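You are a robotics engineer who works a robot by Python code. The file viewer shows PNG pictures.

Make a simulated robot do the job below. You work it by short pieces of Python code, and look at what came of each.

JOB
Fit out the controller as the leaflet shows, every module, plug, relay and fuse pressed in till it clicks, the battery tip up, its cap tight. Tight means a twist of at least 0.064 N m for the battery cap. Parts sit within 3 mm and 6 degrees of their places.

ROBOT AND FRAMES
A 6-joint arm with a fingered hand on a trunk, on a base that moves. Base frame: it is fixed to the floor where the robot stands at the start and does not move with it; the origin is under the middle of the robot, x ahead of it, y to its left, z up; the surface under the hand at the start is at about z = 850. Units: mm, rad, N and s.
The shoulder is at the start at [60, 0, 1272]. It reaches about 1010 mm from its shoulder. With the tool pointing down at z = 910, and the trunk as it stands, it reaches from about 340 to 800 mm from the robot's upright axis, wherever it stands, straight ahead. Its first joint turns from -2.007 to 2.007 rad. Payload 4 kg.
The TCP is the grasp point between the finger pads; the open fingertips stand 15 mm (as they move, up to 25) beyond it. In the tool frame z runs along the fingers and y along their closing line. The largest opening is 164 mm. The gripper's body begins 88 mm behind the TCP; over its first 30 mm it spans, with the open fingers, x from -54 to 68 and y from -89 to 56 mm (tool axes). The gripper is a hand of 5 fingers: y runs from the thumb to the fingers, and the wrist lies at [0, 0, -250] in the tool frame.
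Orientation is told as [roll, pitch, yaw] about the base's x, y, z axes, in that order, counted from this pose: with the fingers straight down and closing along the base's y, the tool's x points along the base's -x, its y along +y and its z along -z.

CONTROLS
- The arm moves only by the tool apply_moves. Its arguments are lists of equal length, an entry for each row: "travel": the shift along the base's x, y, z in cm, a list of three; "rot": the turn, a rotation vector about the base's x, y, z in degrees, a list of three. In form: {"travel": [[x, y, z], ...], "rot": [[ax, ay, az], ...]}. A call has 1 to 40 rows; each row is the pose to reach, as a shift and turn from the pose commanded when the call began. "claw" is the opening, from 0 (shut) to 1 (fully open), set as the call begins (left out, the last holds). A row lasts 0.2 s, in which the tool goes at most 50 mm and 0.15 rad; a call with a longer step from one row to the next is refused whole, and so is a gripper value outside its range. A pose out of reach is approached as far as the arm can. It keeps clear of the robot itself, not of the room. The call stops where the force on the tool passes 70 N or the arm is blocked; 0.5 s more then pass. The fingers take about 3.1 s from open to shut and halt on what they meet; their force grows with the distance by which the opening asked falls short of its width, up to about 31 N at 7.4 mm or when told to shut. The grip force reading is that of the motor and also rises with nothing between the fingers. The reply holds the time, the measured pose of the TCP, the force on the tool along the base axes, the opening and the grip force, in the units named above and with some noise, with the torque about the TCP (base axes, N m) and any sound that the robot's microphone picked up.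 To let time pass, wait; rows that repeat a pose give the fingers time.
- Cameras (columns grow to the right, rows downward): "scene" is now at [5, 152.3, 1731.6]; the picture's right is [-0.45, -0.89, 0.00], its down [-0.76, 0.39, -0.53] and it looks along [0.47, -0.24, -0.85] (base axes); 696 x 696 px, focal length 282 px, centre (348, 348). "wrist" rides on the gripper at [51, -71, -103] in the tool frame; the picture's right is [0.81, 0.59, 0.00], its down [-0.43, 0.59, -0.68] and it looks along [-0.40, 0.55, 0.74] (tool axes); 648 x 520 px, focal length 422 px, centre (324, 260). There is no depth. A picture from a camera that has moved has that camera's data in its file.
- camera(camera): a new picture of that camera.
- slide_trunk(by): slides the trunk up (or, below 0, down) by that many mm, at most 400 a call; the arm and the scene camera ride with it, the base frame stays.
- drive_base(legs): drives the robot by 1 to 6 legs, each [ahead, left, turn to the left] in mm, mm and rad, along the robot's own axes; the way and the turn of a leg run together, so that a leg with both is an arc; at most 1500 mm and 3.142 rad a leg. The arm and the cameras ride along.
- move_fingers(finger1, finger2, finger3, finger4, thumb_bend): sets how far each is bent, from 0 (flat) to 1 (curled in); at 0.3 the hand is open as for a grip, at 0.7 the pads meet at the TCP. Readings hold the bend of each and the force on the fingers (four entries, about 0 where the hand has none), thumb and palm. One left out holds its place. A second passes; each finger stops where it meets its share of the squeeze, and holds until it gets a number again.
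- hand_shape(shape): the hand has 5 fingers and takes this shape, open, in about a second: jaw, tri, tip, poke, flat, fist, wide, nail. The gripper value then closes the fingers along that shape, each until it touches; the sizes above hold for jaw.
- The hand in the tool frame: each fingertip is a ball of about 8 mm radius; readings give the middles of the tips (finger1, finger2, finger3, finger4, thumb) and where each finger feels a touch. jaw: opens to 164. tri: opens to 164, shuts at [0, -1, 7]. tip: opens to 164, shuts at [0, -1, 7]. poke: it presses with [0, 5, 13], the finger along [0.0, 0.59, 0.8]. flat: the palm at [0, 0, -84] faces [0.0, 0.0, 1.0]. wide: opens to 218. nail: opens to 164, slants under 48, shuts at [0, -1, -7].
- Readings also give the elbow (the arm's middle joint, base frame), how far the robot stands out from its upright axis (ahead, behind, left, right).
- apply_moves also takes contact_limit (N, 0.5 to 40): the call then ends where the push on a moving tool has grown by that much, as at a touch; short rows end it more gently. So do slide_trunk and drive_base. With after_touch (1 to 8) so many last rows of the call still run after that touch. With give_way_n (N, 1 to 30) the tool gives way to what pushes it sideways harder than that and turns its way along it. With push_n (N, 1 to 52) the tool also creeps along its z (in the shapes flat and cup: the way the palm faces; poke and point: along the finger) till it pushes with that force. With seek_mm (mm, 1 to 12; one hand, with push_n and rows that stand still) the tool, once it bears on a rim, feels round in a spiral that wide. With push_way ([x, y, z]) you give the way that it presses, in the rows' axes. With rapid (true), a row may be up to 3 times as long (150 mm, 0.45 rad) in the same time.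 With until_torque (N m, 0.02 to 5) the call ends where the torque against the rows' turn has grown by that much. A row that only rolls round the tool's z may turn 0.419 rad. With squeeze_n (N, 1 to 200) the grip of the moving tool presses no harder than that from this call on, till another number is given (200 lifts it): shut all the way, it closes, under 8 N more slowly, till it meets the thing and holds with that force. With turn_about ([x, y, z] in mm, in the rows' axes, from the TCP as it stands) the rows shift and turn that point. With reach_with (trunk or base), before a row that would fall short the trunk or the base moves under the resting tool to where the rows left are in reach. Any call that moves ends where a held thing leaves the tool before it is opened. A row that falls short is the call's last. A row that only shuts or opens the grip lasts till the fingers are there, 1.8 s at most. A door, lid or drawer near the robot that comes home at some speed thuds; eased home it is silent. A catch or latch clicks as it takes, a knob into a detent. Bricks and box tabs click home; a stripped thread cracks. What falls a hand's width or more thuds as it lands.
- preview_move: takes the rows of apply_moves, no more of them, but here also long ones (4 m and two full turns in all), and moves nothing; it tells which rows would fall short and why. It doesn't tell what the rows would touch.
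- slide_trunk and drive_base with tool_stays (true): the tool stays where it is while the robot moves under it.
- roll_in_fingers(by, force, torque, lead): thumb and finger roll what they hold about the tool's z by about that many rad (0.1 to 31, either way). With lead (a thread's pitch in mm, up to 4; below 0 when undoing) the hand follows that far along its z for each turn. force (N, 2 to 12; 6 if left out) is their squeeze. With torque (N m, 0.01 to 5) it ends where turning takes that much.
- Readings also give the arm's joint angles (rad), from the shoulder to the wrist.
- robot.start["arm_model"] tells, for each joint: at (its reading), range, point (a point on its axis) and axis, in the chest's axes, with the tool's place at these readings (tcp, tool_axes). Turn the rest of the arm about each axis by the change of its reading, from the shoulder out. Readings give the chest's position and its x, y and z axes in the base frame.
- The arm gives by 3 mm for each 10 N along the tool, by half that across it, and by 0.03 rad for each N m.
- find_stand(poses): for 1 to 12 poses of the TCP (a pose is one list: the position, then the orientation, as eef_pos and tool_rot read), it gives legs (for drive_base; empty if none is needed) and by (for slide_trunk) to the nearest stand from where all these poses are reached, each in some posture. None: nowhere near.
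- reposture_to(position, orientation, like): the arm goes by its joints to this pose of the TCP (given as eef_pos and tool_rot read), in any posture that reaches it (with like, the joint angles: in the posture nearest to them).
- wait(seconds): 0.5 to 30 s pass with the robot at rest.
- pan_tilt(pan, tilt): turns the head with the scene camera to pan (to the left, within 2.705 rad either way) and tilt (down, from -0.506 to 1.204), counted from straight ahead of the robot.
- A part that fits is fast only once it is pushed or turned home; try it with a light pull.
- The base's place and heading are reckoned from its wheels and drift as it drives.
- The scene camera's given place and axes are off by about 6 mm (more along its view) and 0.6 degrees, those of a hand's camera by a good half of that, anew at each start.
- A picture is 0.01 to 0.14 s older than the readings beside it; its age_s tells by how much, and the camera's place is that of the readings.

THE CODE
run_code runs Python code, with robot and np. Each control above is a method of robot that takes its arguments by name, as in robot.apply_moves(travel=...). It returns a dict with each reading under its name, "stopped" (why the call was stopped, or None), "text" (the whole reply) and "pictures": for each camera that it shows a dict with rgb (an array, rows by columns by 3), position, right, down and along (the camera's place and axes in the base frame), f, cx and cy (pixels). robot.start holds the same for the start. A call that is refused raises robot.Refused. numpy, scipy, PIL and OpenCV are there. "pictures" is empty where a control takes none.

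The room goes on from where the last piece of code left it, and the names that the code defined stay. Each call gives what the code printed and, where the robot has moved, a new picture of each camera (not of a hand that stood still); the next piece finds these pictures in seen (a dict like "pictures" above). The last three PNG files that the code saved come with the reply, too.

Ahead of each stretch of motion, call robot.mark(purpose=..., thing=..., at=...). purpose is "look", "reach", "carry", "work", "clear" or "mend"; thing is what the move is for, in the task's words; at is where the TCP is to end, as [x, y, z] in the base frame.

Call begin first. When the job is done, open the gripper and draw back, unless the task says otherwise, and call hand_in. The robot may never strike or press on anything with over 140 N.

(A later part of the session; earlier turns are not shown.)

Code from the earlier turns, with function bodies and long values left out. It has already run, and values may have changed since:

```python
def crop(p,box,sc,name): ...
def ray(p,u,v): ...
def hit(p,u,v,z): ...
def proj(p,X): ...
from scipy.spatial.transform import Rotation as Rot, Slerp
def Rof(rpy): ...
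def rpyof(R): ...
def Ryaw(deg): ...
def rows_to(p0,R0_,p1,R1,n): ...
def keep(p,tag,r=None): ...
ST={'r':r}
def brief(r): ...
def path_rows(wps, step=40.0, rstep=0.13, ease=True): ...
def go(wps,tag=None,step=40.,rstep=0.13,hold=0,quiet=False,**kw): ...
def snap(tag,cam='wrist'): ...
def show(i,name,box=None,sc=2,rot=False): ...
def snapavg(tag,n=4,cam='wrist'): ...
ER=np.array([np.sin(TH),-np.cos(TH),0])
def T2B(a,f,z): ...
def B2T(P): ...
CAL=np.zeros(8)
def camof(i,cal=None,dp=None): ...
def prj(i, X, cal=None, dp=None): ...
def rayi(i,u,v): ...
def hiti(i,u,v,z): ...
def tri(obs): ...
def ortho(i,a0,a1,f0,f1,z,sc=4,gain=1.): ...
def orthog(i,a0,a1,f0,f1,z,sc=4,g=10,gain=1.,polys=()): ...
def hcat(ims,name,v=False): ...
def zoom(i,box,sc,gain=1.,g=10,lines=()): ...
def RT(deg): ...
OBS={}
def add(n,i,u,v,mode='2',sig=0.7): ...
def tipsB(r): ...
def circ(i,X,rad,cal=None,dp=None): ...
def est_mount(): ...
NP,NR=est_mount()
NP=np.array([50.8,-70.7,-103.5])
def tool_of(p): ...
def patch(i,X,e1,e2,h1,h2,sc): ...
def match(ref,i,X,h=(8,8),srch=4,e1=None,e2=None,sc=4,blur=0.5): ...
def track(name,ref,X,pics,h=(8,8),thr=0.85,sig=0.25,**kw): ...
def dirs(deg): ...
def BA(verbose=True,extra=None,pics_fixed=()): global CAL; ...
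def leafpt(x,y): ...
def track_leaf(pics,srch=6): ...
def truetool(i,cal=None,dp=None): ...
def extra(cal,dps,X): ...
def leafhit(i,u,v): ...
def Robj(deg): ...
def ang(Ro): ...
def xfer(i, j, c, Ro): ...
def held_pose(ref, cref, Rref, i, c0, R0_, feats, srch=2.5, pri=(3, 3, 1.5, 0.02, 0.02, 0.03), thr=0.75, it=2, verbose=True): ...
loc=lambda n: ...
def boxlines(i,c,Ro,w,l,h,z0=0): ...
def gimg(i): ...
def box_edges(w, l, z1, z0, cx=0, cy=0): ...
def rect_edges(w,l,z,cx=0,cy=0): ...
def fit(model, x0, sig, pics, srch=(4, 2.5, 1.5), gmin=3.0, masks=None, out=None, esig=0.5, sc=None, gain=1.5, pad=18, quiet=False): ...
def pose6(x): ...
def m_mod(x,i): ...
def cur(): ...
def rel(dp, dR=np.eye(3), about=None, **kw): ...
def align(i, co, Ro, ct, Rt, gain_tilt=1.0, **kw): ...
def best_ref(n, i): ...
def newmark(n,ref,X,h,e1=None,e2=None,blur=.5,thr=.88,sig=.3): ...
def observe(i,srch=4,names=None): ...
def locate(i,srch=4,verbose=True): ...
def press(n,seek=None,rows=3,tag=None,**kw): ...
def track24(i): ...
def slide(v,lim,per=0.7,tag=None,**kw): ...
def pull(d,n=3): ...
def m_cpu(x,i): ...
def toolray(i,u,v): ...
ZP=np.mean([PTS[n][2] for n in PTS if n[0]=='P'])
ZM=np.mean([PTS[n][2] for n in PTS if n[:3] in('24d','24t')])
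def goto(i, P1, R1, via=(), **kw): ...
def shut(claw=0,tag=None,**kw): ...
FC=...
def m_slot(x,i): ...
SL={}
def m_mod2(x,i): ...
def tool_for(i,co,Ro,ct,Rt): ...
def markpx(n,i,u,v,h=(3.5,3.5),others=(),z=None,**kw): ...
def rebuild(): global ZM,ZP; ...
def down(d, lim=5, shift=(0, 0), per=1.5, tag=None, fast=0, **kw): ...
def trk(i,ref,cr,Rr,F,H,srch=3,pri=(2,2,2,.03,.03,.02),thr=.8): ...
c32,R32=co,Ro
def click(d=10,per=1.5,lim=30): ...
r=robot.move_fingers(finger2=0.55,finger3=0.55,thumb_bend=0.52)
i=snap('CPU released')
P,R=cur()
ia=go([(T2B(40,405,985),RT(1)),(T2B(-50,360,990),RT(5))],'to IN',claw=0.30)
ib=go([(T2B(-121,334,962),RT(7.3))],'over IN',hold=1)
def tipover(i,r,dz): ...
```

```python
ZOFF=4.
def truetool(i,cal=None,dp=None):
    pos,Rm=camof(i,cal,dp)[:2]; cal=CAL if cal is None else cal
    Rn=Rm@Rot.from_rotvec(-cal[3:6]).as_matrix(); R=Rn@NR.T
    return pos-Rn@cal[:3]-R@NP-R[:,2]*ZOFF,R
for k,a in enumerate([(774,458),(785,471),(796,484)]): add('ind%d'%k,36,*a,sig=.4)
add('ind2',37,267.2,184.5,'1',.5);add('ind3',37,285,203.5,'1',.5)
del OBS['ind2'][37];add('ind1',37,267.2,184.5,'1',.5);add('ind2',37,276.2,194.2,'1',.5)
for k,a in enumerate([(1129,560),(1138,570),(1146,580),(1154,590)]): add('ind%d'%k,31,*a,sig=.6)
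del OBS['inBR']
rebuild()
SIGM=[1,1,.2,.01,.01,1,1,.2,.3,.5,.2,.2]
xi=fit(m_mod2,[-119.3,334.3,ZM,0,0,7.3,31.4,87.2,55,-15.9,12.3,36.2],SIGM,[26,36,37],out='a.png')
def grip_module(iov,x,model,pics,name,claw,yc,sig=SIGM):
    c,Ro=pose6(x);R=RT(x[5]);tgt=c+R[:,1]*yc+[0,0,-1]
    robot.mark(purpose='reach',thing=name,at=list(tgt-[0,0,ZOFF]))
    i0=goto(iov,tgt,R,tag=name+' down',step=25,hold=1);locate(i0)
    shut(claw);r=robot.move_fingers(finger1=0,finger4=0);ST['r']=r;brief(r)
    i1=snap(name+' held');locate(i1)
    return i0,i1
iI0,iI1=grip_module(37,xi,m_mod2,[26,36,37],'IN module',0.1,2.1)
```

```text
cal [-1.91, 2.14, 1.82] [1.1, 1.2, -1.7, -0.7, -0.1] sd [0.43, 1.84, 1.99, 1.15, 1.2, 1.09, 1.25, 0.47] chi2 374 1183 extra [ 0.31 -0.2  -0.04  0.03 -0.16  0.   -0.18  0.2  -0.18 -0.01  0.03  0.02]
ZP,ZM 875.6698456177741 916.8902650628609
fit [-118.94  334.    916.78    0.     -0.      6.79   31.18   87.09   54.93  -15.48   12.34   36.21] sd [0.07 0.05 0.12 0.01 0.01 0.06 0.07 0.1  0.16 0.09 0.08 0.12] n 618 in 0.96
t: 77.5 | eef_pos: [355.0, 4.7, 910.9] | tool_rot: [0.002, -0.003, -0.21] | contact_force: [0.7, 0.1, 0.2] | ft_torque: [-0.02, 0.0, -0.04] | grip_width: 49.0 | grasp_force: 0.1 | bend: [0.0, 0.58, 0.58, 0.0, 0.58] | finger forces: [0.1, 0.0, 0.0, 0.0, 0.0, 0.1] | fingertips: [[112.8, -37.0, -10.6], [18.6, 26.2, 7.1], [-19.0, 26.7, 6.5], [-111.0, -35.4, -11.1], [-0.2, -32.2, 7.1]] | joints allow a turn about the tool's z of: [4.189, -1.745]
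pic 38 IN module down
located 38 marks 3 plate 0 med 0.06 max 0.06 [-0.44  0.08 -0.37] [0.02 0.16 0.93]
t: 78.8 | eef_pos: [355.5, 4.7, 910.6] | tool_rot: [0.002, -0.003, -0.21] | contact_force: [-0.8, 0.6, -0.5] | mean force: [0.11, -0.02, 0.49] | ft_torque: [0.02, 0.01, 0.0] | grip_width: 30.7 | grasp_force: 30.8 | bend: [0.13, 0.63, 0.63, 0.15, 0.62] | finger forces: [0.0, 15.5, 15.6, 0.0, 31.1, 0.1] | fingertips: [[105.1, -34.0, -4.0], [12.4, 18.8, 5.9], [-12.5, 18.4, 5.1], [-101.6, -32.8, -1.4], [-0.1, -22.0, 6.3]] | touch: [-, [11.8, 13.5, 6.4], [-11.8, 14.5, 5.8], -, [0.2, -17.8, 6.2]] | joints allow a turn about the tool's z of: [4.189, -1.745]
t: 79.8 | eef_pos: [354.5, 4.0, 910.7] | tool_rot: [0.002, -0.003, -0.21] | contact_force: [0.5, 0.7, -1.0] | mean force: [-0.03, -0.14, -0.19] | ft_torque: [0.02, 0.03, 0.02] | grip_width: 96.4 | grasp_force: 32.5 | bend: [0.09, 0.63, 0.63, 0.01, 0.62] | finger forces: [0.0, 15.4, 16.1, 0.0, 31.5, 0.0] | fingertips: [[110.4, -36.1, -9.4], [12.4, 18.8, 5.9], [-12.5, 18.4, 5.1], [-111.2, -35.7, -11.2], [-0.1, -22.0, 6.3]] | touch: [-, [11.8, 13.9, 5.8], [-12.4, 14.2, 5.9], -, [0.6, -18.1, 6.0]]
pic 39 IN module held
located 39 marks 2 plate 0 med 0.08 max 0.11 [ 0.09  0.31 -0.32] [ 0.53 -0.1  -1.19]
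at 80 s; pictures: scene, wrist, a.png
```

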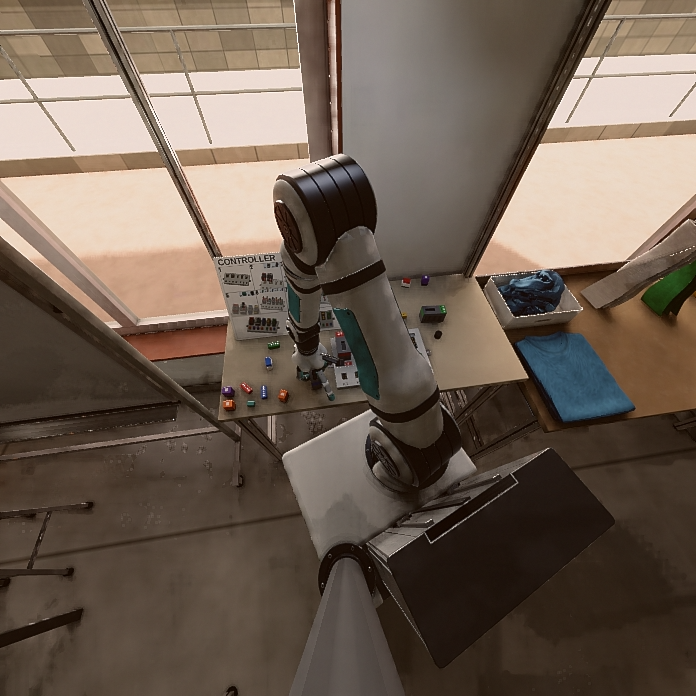

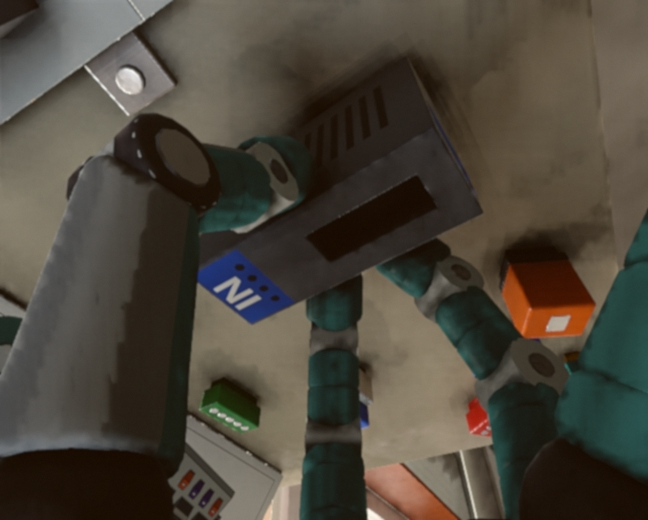

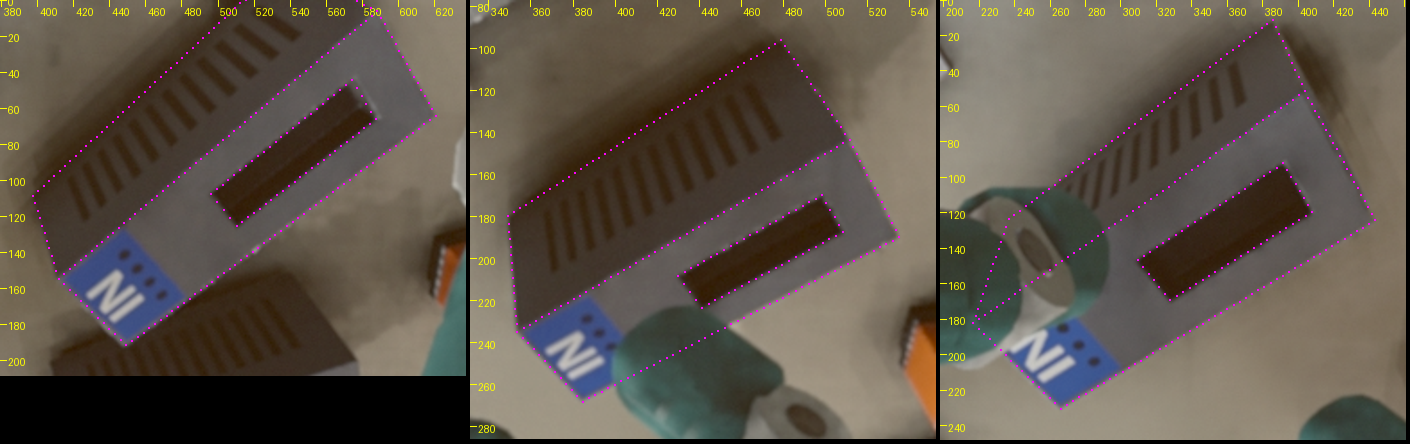

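```python
def modfeats(x):
    w=x[6];sy,sw,sl=x[9:12]
    return [((k*w*0.19,27.4,0),(3,2.5)) for k in(-1.6,-.6,.4,1.4)]+[((k*w*.2,35,0),(6,5)) for k in(-1,0,1)]+[((a*sw/2,sy+b*sl/2,0),(3.5,3.5)) for a in(-1,1) for b in(-1,1)]+[((w/2,y,z),(5,4),(0,1,0),(0,0,1)) for y in(-29,-20) for z in(-16,-46)]+[((-w/2,-43.5,0),(3,3))]
def inhand_module(i0,i1,x,out=None):
    x1=fit(m_mod2,x,[1,1,.3,.1,.1,.5,.1,.1,.2,.2,.1,.1],[i0],srch=(3,2,1.5),out=out);c,Ro=pose6(x1);F=modfeats(x1)
    c1,R1=xfer(i0,i1,c,Ro);cH,RH=held_pose(i0,c,Ro,i1,c1,R1,F,srch=3,thr=.8,pri=(2,2,.4,.01,.01,.02),verbose=False);P,R=truetool(i1)
    print('in hand',(cH-P)@R,ang(RH));return cH,RH,F
def carry_module(i1,cH,RH,slot,name,via,F):
    Pt,Rt=tool_for(i1,cH,RH,T2B(slot[0],slot[1],ZP+63+12),Robj(-0.1))
    robot.mark(purpose='carry',thing=name,at=list(Pt-[0,0,ZOFF]))
    ia=goto(i1,Pt+[0,0,50],Rt,via=via(Pt,Rt),tag=name+' high');locate(ia)
    ib=goto(ia,Pt,Rt,step=25,hold=1,tag=name+' low');locate(ib)
    co,Ro=xfer(i1,ib,cH,RH);print('rigid',B2T(co),ang(Ro),B2T(co-Ro[:,2]*63))
    co,Ro=trk(ib,i1,cH,RH,F,63,srch=2,thr=.85,pri=(1,1,.4,.006,.006,.01))
    return ia,ib,co,Ro
cH,RH,FI=inhand_module(iI0,iI1,xi,'c.png')
P,R=truetool(iI1)
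ia,ib,co,Ro=carry_module(iI1,cH,RH,(130.3,421.8),'IN module',lambda Pt,Rt:[(P+[0,0,70],R),(P+T2B(35,12,98),R),(Pt+T2B(-35,-10,62),Rt)],FI)
show(ia,'a.png');show(ib,'b.png')
```

```text
fit [-119.06  334.28  916.75   -0.01   -0.05    6.62   31.17   87.06   54.91  -15.55   12.33   36.26] sd [0.09 0.05 0.13 0.08 0.07 0.07 0.07 0.09 0.17 0.08 0.08 0.08] n 299 in 0.93
in hand [-0.73 -2.07 -3.01] [-0.31  0.78  6.58]
t: 82.4 | eef_pos: [355.6, -260.1, 992.7] | tool_rot: [-0.009, -0.004, -0.33] | contact_force: [0.1, -1.1, -0.6] | ft_torque: [0.0, -0.02, 0.0] | grip_width: 96.3 | grasp_force: 31.0 | bend: [0.09, 0.63, 0.63, 0.0, 0.62] | finger forces: [0.1, 15.0, 15.9, 0.0, 30.9, 0.1] | fingertips: [[108.3, -34.8, -9.0], [12.0, 18.9, 5.7], [-12.5, 18.4, 5.1], [-112.0, -35.7, -11.4], [-0.1, -22.0, 6.3]] | touch: [-, [10.9, 13.8, 5.6], [-12.3, 15.1, 6.5], -, [0.5, -17.9, 6.3]] | joints allow a turn about the tool's z of: [4.712, -1.222]
pic 40 IN module high
located 40 marks 41 plate 13 med 0.16 max 2.87 [0.24 0.56 0.03] [ 0.99  0.82 -0.34]
t: 83.6 | eef_pos: [356.3, -259.1, 943.0] | tool_rot: [-0.014, -0.009, -0.33] | contact_force: [0.5, -0.6, -0.7] | ft_torque: [-0.02, 0.02, -0.02] | grip_width: 96.3 | grasp_force: 31.1 | bend: [0.09, 0.63, 0.63, 0.0, 0.62] | finger forces: [0.0, 14.9, 15.9, 0.0, 30.9, 0.1] | fingertips: [[108.3, -34.8, -9.0], [12.0, 18.9, 5.7], [-12.5, 18.4, 5.1], [-112.0, -35.7, -11.4], [-0.1, -22.0, 6.3]] | touch: [-, [11.0, 13.9, 6.2], [-11.4, 13.9, 5.7], -, [-0.3, -17.9, 6.2]] | joints allow a turn about the tool's z of: [4.712, -1.222]
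pic 41 IN module low
located 41 marks 21 plate 14 med 0.25 max 6.76 [-0.19  0.42 -0.17] [ 1.24  0.47 -0.78]
rigid [130.16 422.5  950.34] [ 0.15 -0.01 -0.31] [130.17 422.67 887.34]
41 top [130.08 422.93 950.28] ang [-0.22  0.25 -0.33] foot [129.81 422.69 887.28] F [ 0.4   0.67 -0.7 ]
at 84 s; pictures: scene, wrist, c.png, a.png, b.png
```

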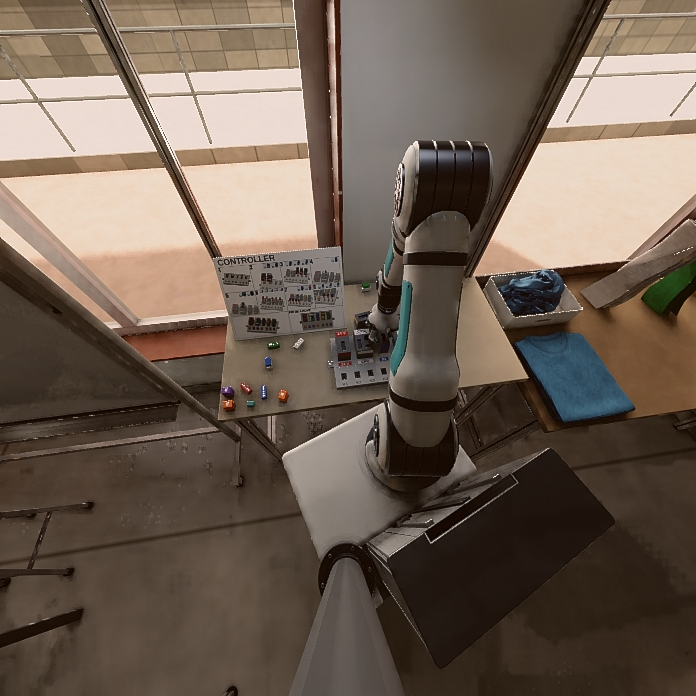

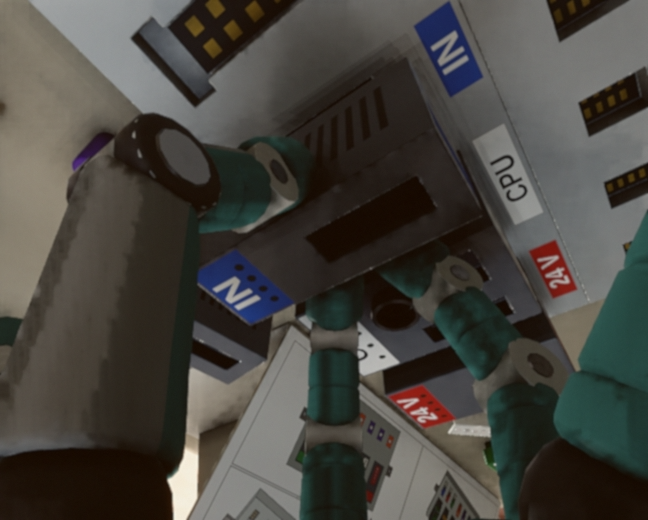

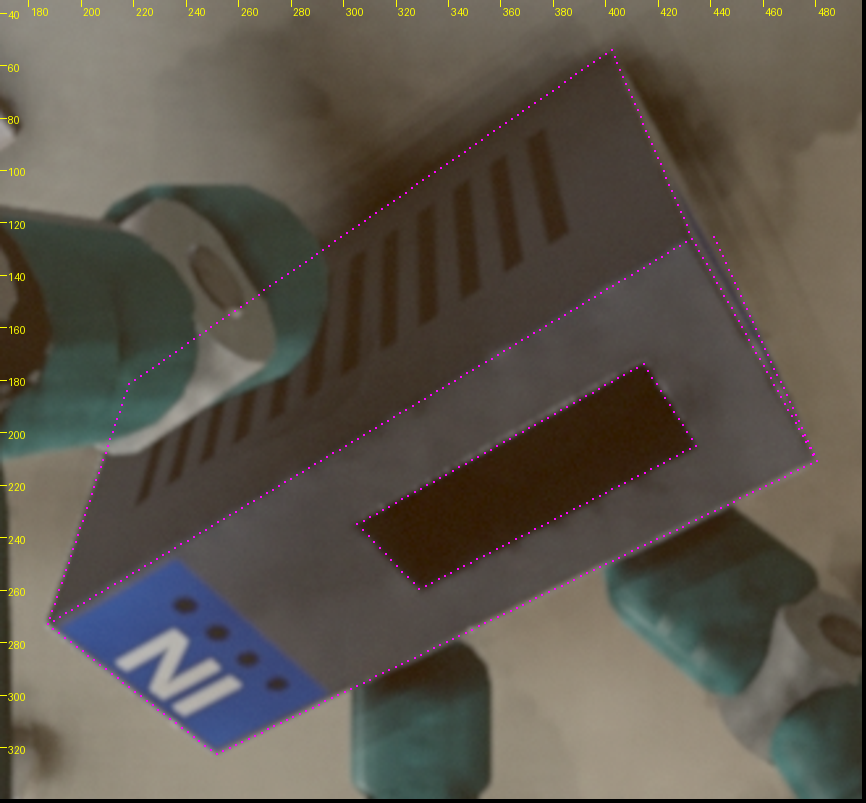

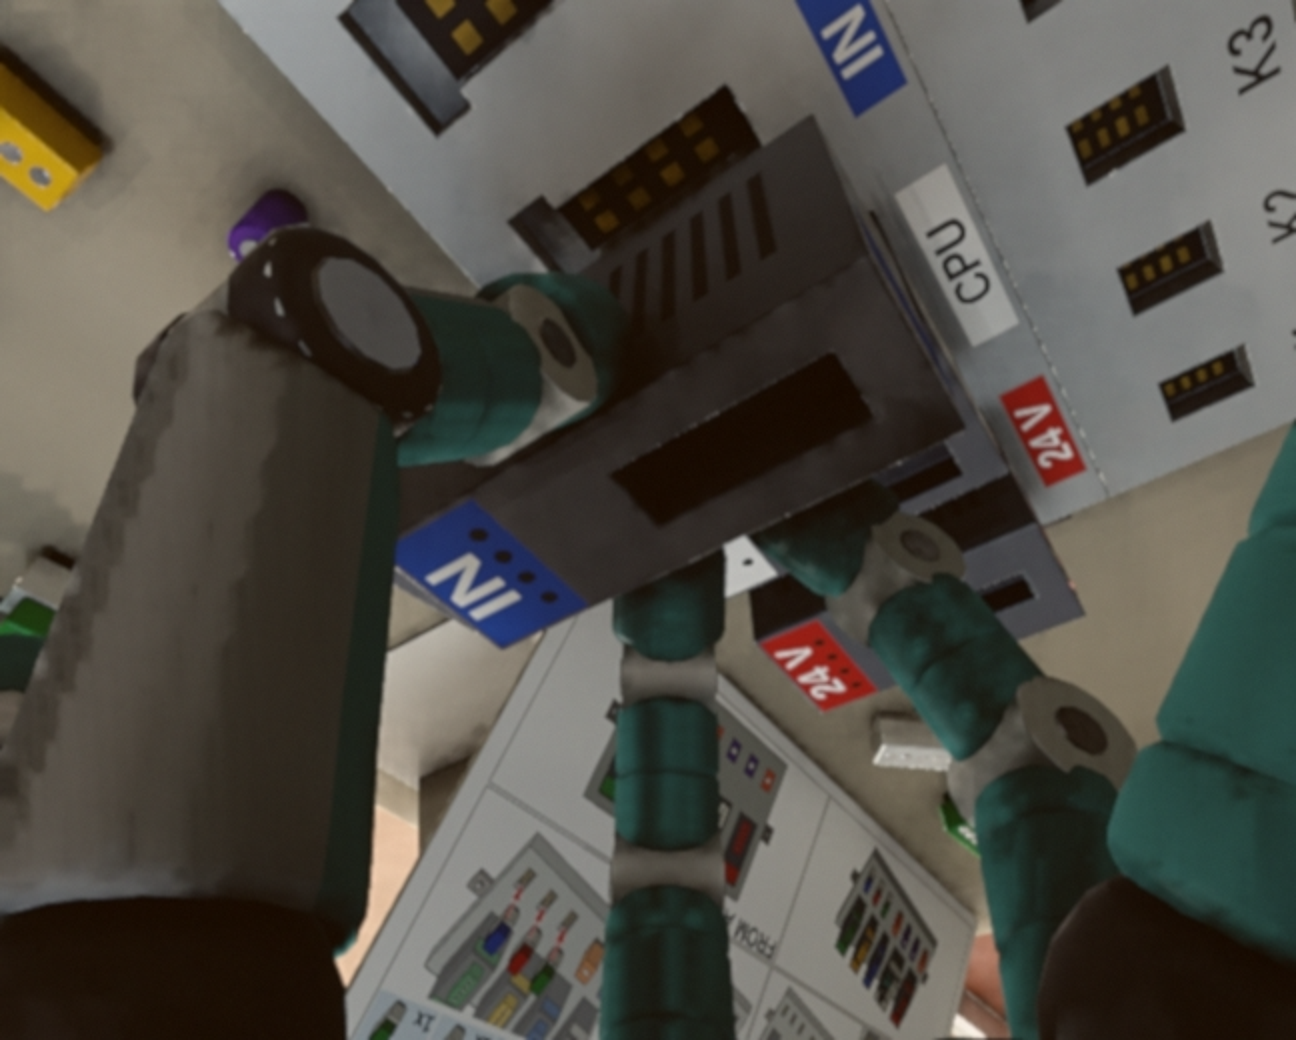

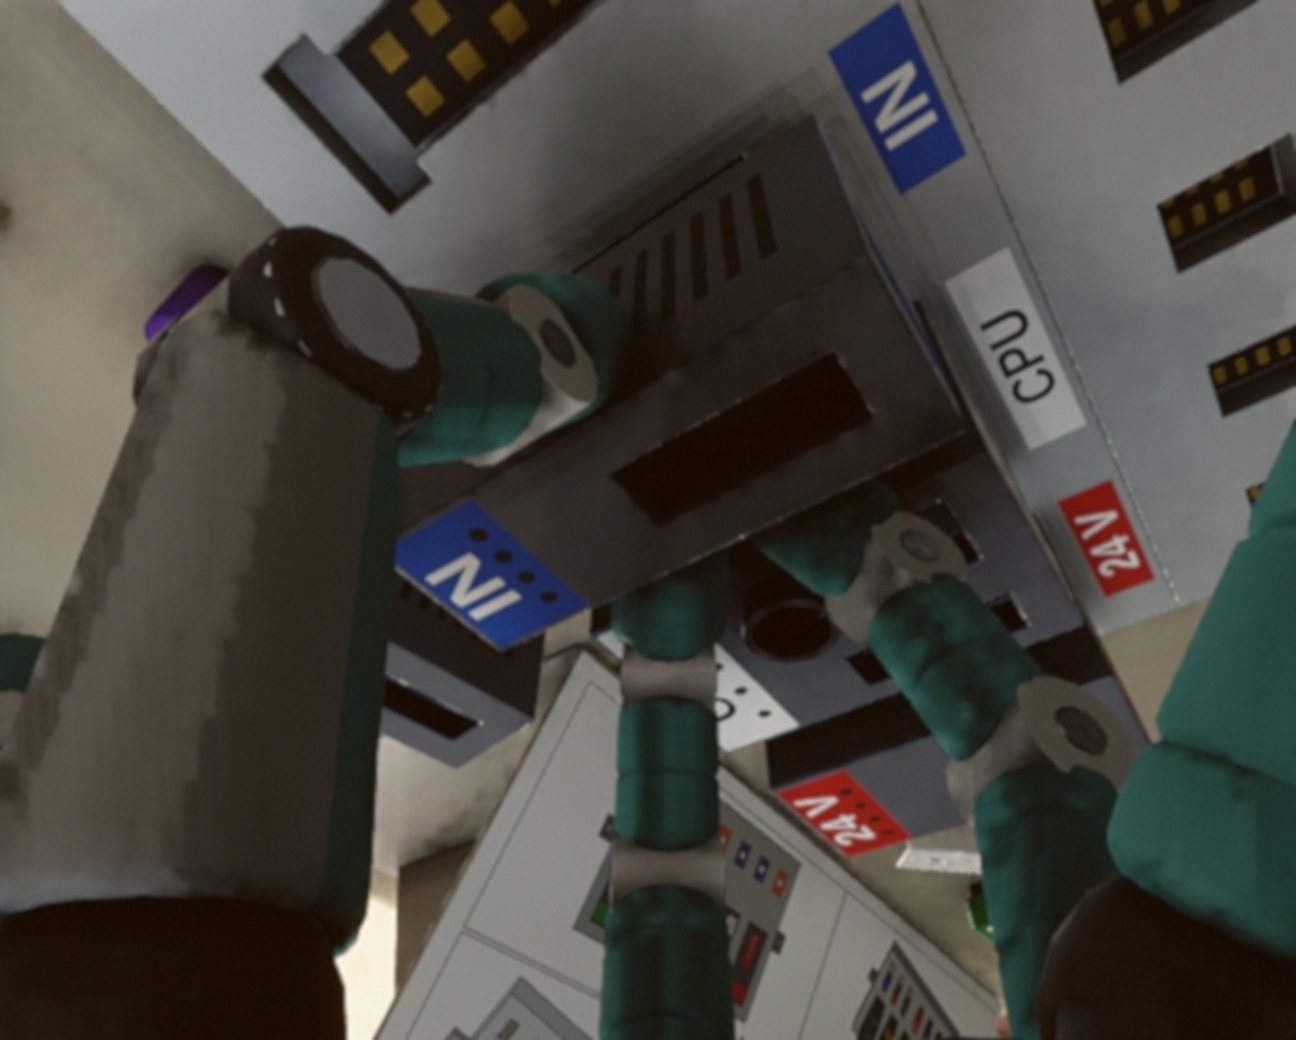

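```python
oth=[40,1,3]
for k,(u,v) in enumerate([(828,50),(902,194),(966,153),(945,280),(1007,247)]): markpx('Pb%d'%k,41,u,v,others=oth)
markpx('Pb5',41,897,105,(8,7),others=oth)
for k,(u,v) in enumerate([(392,213),(262,74),(1178,272),(1155,206)]): markpx('Pc%d'%k,41,u,v,(2.5,2.5),others=[40],sig=.5)
markpx('Pc4',40,1253,57,(7,7),others=[1,3])
rebuild()
for n,pics in(('IN',[1,3,31,32,35,40]),('OUT',[1,3,40,41])):
    SL[n]=fit(m_slot,SL[n],[2,1,.15,2,.3,2,.3],pics,gmin=8,srch=(2,1.5))
cH,RH,FI=inhand_module(iI0,iI1,xi)
co,Ro=trk(ib,iI1,cH,RH,FI,63,srch=2,thr=.85,pri=(1,1,.4,.006,.006,.01))
```

```text
Pb0 [146.46 372.4 ] [1, 3, 41]; Pb1 [114.32 372.36] [1, 3, 40, 41]; Pb2 [114.6 358.8] [1, 3, 40, 41]; Pb3 [ 91.56 372.53] [1, 3, 40, 41]; Pb4 [ 91.18 358.97] [1, 3, 40, 41]; Pb5 [130.54 366.11] [1, 3, 41]; Pc0 [171.44 460.19] [40, 41]; Pc1 [203.88 460.38] [41]; Pc2 [ 64.67 331.06] [40, 41]; Pc3 [ 82.47 331.43] [40, 41]; Pc4 [ 72.46 290.15] [1, 3, 40]; cal [-1.89, 2.17, 1.8] [1.0, 0.9, -1.3, -0.8, -0.2] sd [0.42, 1.84, 1.98, 1.1, 1.13, 1.04, 1.21, 0.46] chi2 409 1345 extra [ 0.27 -0.22 -0.05  0.02 -0.16  0.   -0.2   0.19 -0.19 -0.01  0.03  0.01]
ZP,ZM 875.8358214275524 917.0001540215571
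fit [130.31 421.62  -0.25  18.32  53.58  28.5   12.31] sd [0.04 0.08 0.09 0.09 0.14 0.11 0.1 ] n 297 in 0.93
fit [187.39 421.71  -0.16  22.22  53.53  32.3   12.11] sd [0.05 0.14 0.1  0.11 0.21 0.14 0.15] n 236 in 0.97
fit [-118.83  334.    916.99    0.     -0.06    6.58   31.17   87.09   54.93  -15.55   12.32   36.27] sd [0.09 0.05 0.13 0.08 0.07 0.07 0.07 0.09 0.17 0.08 0.08 0.08] n 299 in 0.91
in hand [-0.76 -2.02 -2.98] [-0.29  0.76  6.54]
41 top [130.01 422.87 950.19] ang [-0.2   0.25 -0.37] foot [129.73 422.65 887.19] F [ 0.4   0.67 -0.7 ]
at 84 s; pictures: none, as the robot has not moved
```

```python
def seat_module(ib,co,Ro,F,shift,name):
    P,R=truetool(ib);robot.mark(purpose='work',thing=name,at=list(P+[0,0,-19-ZOFF]))
    i=down(co[2]-ZP-56.5,6,shift,fast=9,tag=name+' in');c,_=trk(i,ib,co,Ro,F,63)
    if c[2]<ZP+58.5:
        r=click(9)
        if 'snap' in r['text']:
            r=pull(r['contact_force'][2]*0.38+2.5)
        i=snap(name+' seated');trk(i,ib,co,Ro,F,63)
seat_module(ib,co,Ro,FI,(0.4,-0.9),'IN module')
```

```text
t: 85.8 | eef_pos: [355.4, -259.7, 928.7] | tool_rot: [-0.015, -0.009, -0.33] | contact_force: [-0.4, -1.3, 1.3] | ft_torque: [-0.06, -0.07, -0.01] | grip_width: 96.3 | grasp_force: 31.8 | bend: [0.09, 0.63, 0.63, 0.0, 0.62] | finger forces: [0.0, 14.6, 16.5, 0.1, 31.8, 0.0] | fingertips: [[108.3, -34.8, -9.0], [12.0, 18.9, 5.7], [-12.5, 18.4, 5.1], [-112.0, -35.7, -11.4], [-0.1, -22.0, 6.3]] | touch: [-, [11.3, 14.4, 6.3], [-11.4, 13.8, 6.4], -, [-0.4, -17.9, 5.2]] | joints allow a turn about the tool's z of: [4.712, -1.222] | stopped in row 8: the force on the tool changed by as much as was asked; the commanded pose now lies on the row's line, as far along as the tool got
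pic 42 IN module in
42 top [130.52 421.32 936.41] ang [ 1.3   0.07 -0.5 ] foot [130.45 422.74 873.43] F [1.36 0.05 1.3 ]
at 86 s; pictures: scene, wrist
```

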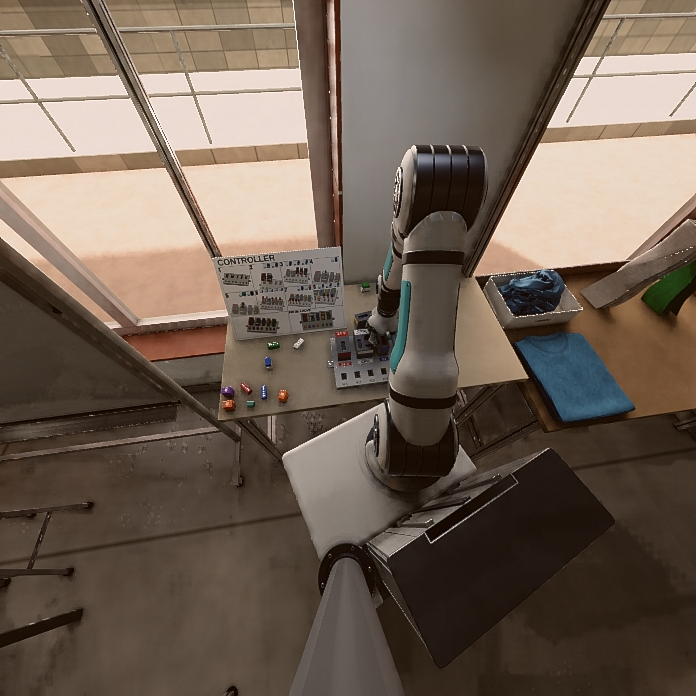

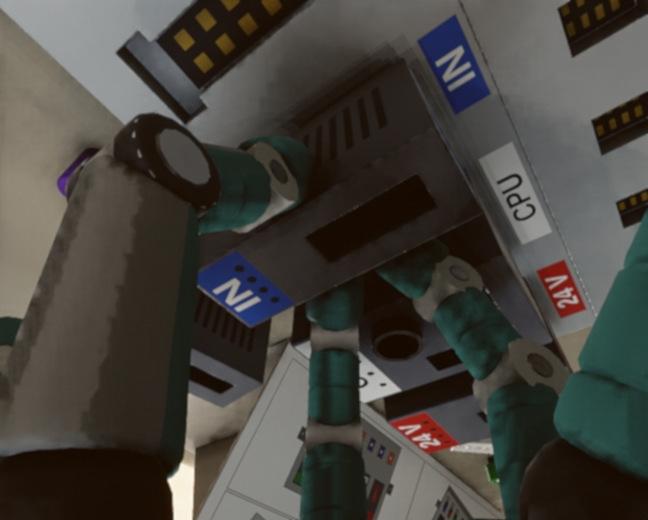

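```python
c42,R42=trk(42,ib,co,Ro,FI,63);P,R=truetool(42)
robot.mark(purpose='work',thing='IN module',at=list(T2B(128,421,924)))
dR=Rot.from_rotvec(np.radians(-0.7*ER+np.array([0,0,0.3]))).as_matrix()
i=rel(T2B(0.1,-1.6,0.5),dR,about=c42-R42[:,2]*62-P,step=1.2,rstep=0.02,tag='IN fix');trk(i,ib,co,Ro,FI,63)
i=down(5.5,6,tag='IN in2');c,_=trk(i,ib,co,Ro,FI,63)
def finish(i,ib,co,Ro,F,H,name,d=9):
    r=click(d)
    if 'snap' in r['text']: r=pull(r['contact_force'][2]*0.38+2.5)
    i=snap(name+' seated');return trk(i,ib,co,Ro,F,H)
if c[2]<ZP+58.5: finish(i,ib,co,Ro,FI,63,'IN')
```

```text
42 top [130.52 421.32 936.41] ang [ 1.3   0.07 -0.5 ] foot [130.45 422.74 873.43] F [1.36 0.05 1.3 ]
t: 86.4 | eef_pos: [355.0, -259.5, 928.8] | tool_rot: [-0.012, 0.003, -0.326] | contact_force: [-0.3, -2.4, -0.7] | ft_torque: [-0.09, -0.04, -0.02] | grip_width: 96.3 | grasp_force: 31.4 | bend: [0.09, 0.64, 0.63, 0.0, 0.62] | finger forces: [0.0, 14.3, 16.5, 0.0, 31.9, 0.1] | fingertips: [[108.3, -34.8, -9.0], [12.0, 18.9, 5.7], [-12.5, 18.4, 5.1], [-112.0, -35.7, -11.4], [-0.1, -22.0, 6.3]] | touch: [-, [10.8, 14.4, 6.5], [-12.3, 14.4, 5.9], -, [0.5, -17.6, 6.5]] | joints allow a turn about the tool's z of: [4.712, -1.222]
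pic 43 IN fix
43 top [130.71 420.83 936.56] ang [ 1.54  0.21 -0.33] foot [130.49 422.52 873.59] F [ 2.36  0.51 -0.7 ]
t: 87.7 | eef_pos: [354.9, -259.2, 928.2] | tool_rot: [-0.014, 0.004, -0.324] | contact_force: [0.0, -1.0, 0.1] | ft_torque: [-0.06, -0.04, -0.02] | grip_width: 96.3 | grasp_force: 31.5 | bend: [0.09, 0.63, 0.64, 0.0, 0.62] | finger forces: [0.0, 14.1, 16.9, 0.1, 32.7, 0.0] | fingertips: [[108.3, -34.8, -9.0], [12.0, 18.9, 5.7], [-12.5, 18.4, 5.1], [-112.0, -35.7, -11.4], [-0.1, -22.0, 6.3]] | touch: [-, [11.0, 14.1, 6.0], [-11.8, 13.3, 6.6], -, [0.0, -17.2, 5.4]] | joints allow a turn about the tool's z of: [4.712, -1.222] | stopped in row 4: the force on the tool changed by as much as was asked; the commanded pose now lies on the row's line, as far along as the tool got
pic 44 IN in2
44 top [130.31 420.29 936.13] ang [ 2.13 -0.17 -0.39] foot [130.51 422.63 873.17] F [0.94 0.33 0.1 ]
at 88 s; pictures: scene, wrist
```

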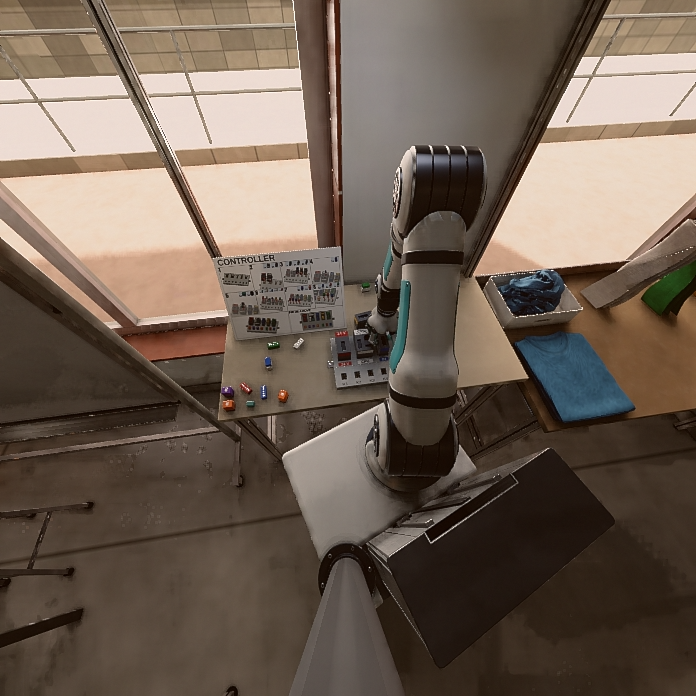

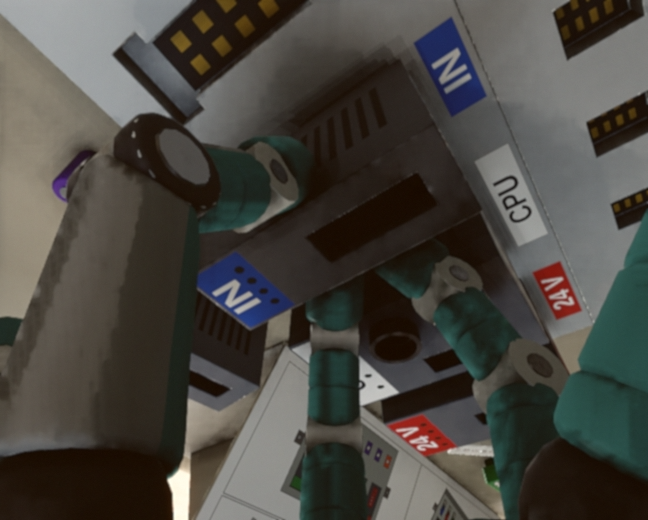

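```python
robot.mark(purpose='mend',thing='IN module',at=list(T2B(128,422,931)))
c44,R44=trk(44,ib,co,Ro,FI,63)
print('rigid foot',B2T((lambda c,R:c-R[:,2]*63)(*xfer(ib,44,co,Ro))))
i=align(44,c44,R44,T2B(130.6,421.9,ZP+63.3),Robj(-0.15)@Rot.from_euler('x',0.4,degrees=True).as_matrix(),step=1.5,rstep=0.02,tag='IN free',hold=1)
c45,R45=trk(i,ib,co,Ro,FI,63)
```

```text
44 top [130.31 420.29 936.13] ang [ 2.13 -0.17 -0.39] foot [130.51 422.63 873.17] F [0.94 0.33 0.1 ]
rigid foot [130.07 420.03 872.79]
align shift [0.29 1.61 3.01] rot [-1.73  0.18  0.23]
t: 88.7 | eef_pos: [355.2, -260.5, 931.5] | tool_rot: [-0.011, 0.031, -0.317] | contact_force: [-0.2, -1.1, -0.6] | ft_torque: [0.03, 0.01, 0.01] | grip_width: 96.3 | grasp_force: 31.7 | bend: [0.09, 0.64, 0.64, 0.0, 0.62] | finger forces: [0.1, 14.6, 16.9, 0.1, 31.8, 0.0] | fingertips: [[108.3, -34.8, -9.0], [12.0, 18.9, 5.7], [-12.5, 18.4, 5.1], [-112.0, -35.7, -11.4], [-0.1, -22.0, 6.3]] | touch: [-, [11.1, 14.9, 5.8], [-12.0, 14.3, 6.4], -, [0.5, -18.1, 5.7]] | joints allow a turn about the tool's z of: [4.712, -1.222]
pic 45 IN free
45 top [130.98 422.16 939.18] ang [-0.11  0.47  0.2 ] foot [130.46 422.03 876.18] F [ 1.1   0.17 -0.6 ]
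at 89 s; pictures: scene, wrist
```

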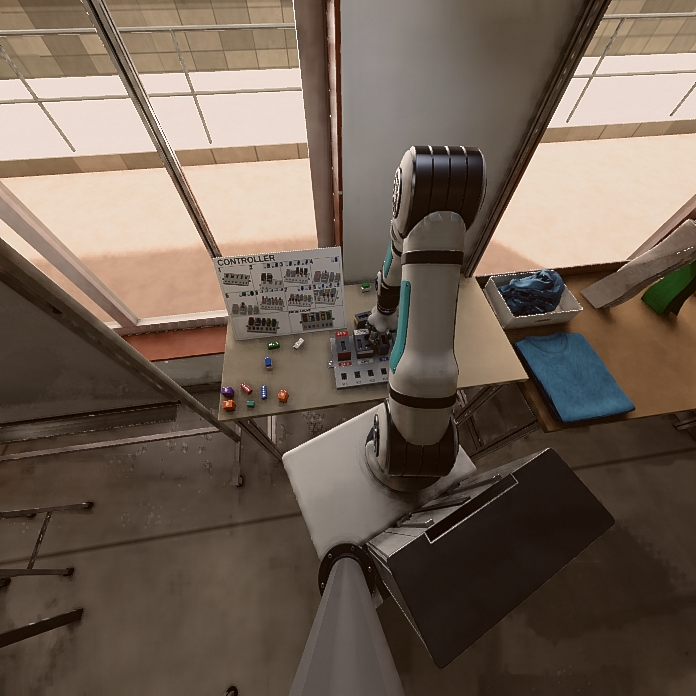

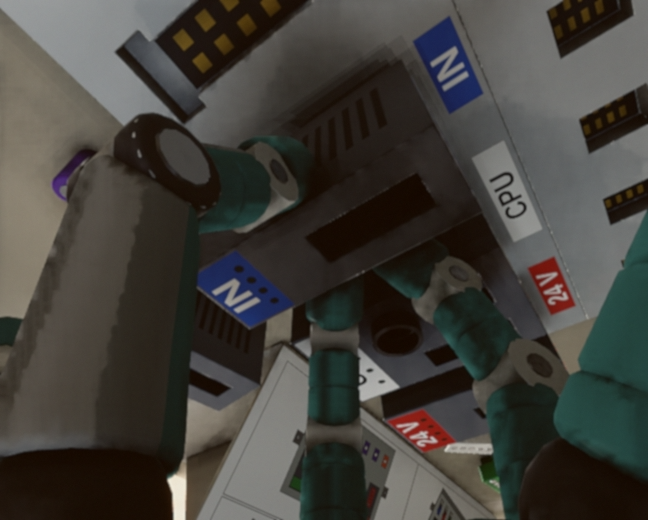

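```python
robot.mark(purpose='work',thing='IN module',at=list(T2B(128,421,924)))
i=down(7,6,(0.4,-0.3),per=1.0,tag='IN in3');c,_=trk(i,ib,co,Ro,FI,63)
if c[2]<ZP+58.5: finish(i,ib,co,Ro,FI,63,'IN')
```

```text
t: 90.6 | eef_pos: [355.7, -261.1, 928.3] | tool_rot: [-0.011, 0.03, -0.317] | contact_force: [1.1, 0.5, 0.2] | ft_torque: [0.07, -0.12, -0.01] | grip_width: 96.3 | grasp_force: 31.9 | bend: [0.09, 0.64, 0.64, 0.0, 0.62] | finger forces: [0.1, 14.6, 17.7, 0.0, 31.6, 0.0] | fingertips: [[108.3, -34.8, -9.0], [12.0, 18.9, 5.7], [-10.5, 18.9, 5.6], [-112.0, -35.7, -11.4], [-0.1, -22.0, 6.3]] | touch: [-, [10.3, 13.7, 6.0], [-11.5, 14.1, 5.8], -, [0.2, -17.9, 6.3]] | joints allow a turn about the tool's z of: [4.712, -1.222] | stopped in row 7: the force on the tool changed by as much as was asked; the commanded pose now lies on the row's line, as far along as the tool got
pic 46 IN in3
46 top [131.55 421.71 936.25] ang [0.8  0.96 0.37] foot [130.49 422.58 873.27] F [-0.84  0.87  0.2 ]
at 91 s; pictures: scene, wrist
```

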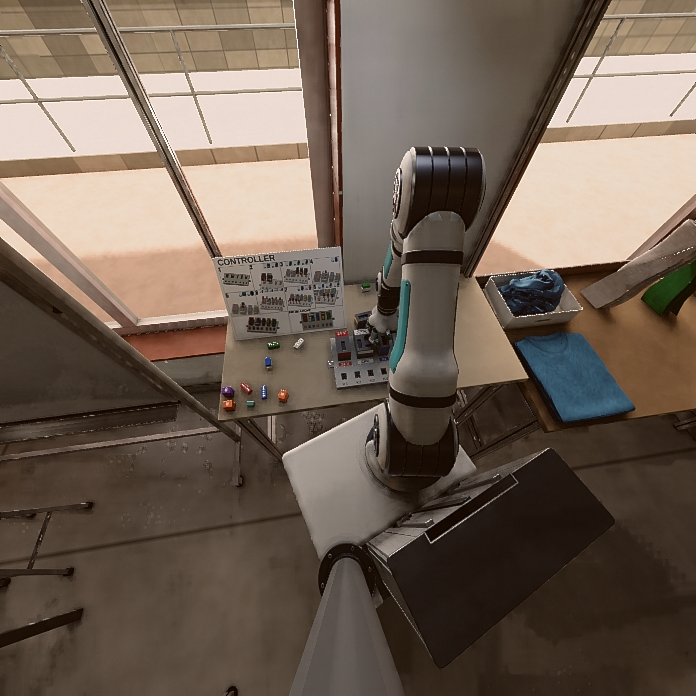

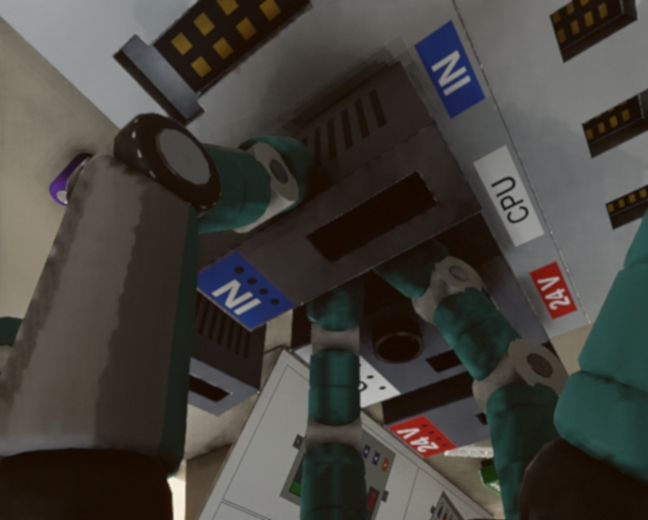

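```python
c46,R46=trk(46,ib,co,Ro,FI,63)
foot=c46-R46[:,2]*62
i=align(46,c46,R46,foot+[0,0,62]+T2B(0,0.25,0),Robj(-0.1)@Rot.from_euler('x',-0.3,degrees=True).as_matrix(),step=1.5,rstep=0.02,tag='IN upright')
trk(i,ib,co,Ro,FI,63)
i=down(7,13,per=1.0,tag='IN in4');c,_=trk(i,ib,co,Ro,FI,63)
```

```text
46 top [131.55 421.71 936.25] ang [0.8  0.96 0.37] foot [130.49 422.58 873.27] F [-0.84  0.87  0.2 ]
align shift [-1.04  1.11  0.01] rot [-1.1  -0.96 -0.46]
t: 91.2 | eef_pos: [356.2, -259.6, 929.2] | tool_rot: [-0.024, 0.054, -0.323] | contact_force: [0.0, 0.2, -0.1] | ft_torque: [0.01, -0.1, -0.01] | grip_width: 96.3 | grasp_force: 31.5 | bend: [0.09, 0.64, 0.64, 0.0, 0.62] | finger forces: [0.1, 14.5, 17.2, 0.0, 32.1, 0.1] | fingertips: [[108.3, -34.8, -9.0], [12.0, 18.9, 5.7], [-10.5, 18.9, 5.6], [-112.0, -35.7, -11.4], [-0.1, -22.0, 6.3]] | touch: [-, [11.2, 14.3, 5.7], [-11.7, 13.7, 7.0], -, [0.2, -18.2, 5.9]] | joints allow a turn about the tool's z of: [4.538, -1.222]
pic 47 IN upright
47 top [130.63 422.82 936.78] ang [-0.25 -0.05  0.19] foot [130.68 422.55 873.78] F [-0.19 -0.07 -0.1 ]
t: 93.2 | eef_pos: [356.5, -259.7, 928.8] | tool_rot: [-0.024, 0.054, -0.323] | contact_force: [0.1, -0.3, 1.9] | ft_torque: [0.03, -0.08, -0.02] | grip_width: 96.3 | grasp_force: 33.9 | bend: [0.09, 0.64, 0.64, 0.0, 0.62] | finger forces: [0.0, 14.8, 18.9, 0.0, 33.2, 0.0] | fingertips: [[108.3, -34.8, -9.0], [12.0, 18.9, 5.7], [-11.1, 18.5, 5.1], [-112.0, -35.7, -11.4], [-0.1, -22.0, 6.3]] | touch: [-, [11.1, 14.2, 5.9], [-11.5, 14.0, 5.9], -, [-0.5, -17.7, 6.2]] | joints allow a turn about the tool's z of: [4.538, -1.222] | stopped in row 7: the force on the tool changed by as much as was asked; the commanded pose now lies on the row's line, as far along as the tool got
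pic 48 IN in4
48 top [130.66 423.21 936.4 ] ang [-0.46  0.08  0.13] foot [130.58 422.7  873.4 ] F [0.25 0.19 1.9 ]
at 93 s; pictures: scene, wrist
```

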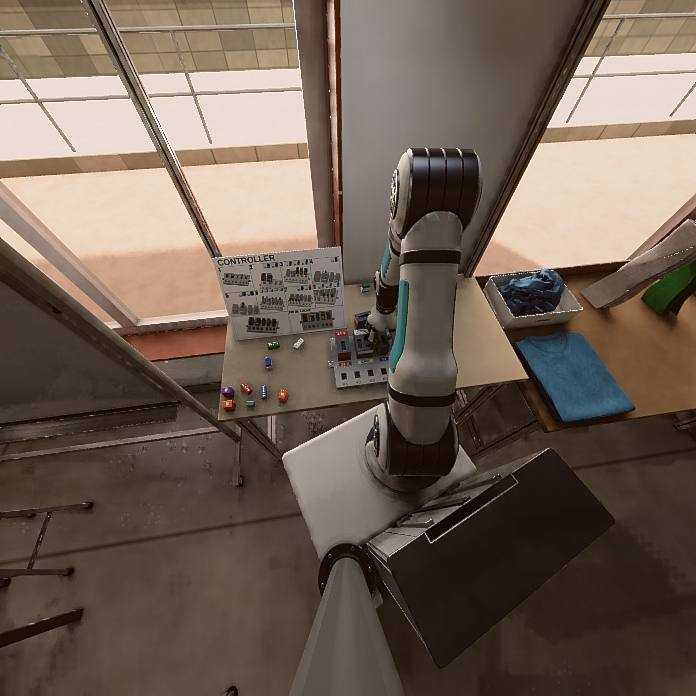

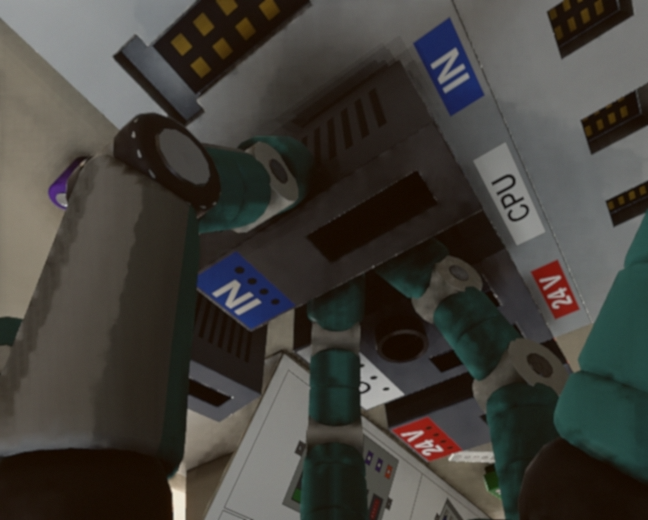

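```python
r=click(10,per=1.0,lim=28)
i=snap('IN push');trk(i,ib,co,Ro,FI,63)
zoom(i,(230,0,530,260),4,gain=2.0,g=20).save('a.png')
```

```text
t: 95.5 | eef_pos: [355.9, -259.9, 927.1] | tool_rot: [-0.018, 0.044, -0.329] | contact_force: [-1.2, -2.9, 20.9] | ft_torque: [0.32, -0.38, -0.13] | grip_width: 96.3 | grasp_force: 41.0 | bend: [0.09, 0.64, 0.64, 0.0, 0.62] | finger forces: [0.1, 14.9, 31.4, 0.0, 36.0, 0.0] | fingertips: [[108.3, -34.8, -9.0], [12.0, 18.9, 5.7], [-11.1, 18.5, 5.1], [-112.0, -35.7, -11.4], [-0.1, -22.0, 6.3]] | touch: [-, [9.9, 13.6, 5.8], [-11.3, 13.6, 4.6], -, [0.3, -17.7, 6.1]] | joints allow a turn about the tool's z of: [4.538, -1.222]
pic 49 IN push
49 top [130.97 422.72 935.73] ang [-0.07  0.4   0.18] foot [130.53 422.64 872.73] F [ 3.13 -0.17 20.9 ]
at 95 s; pictures: scene, wrist, a.png
```

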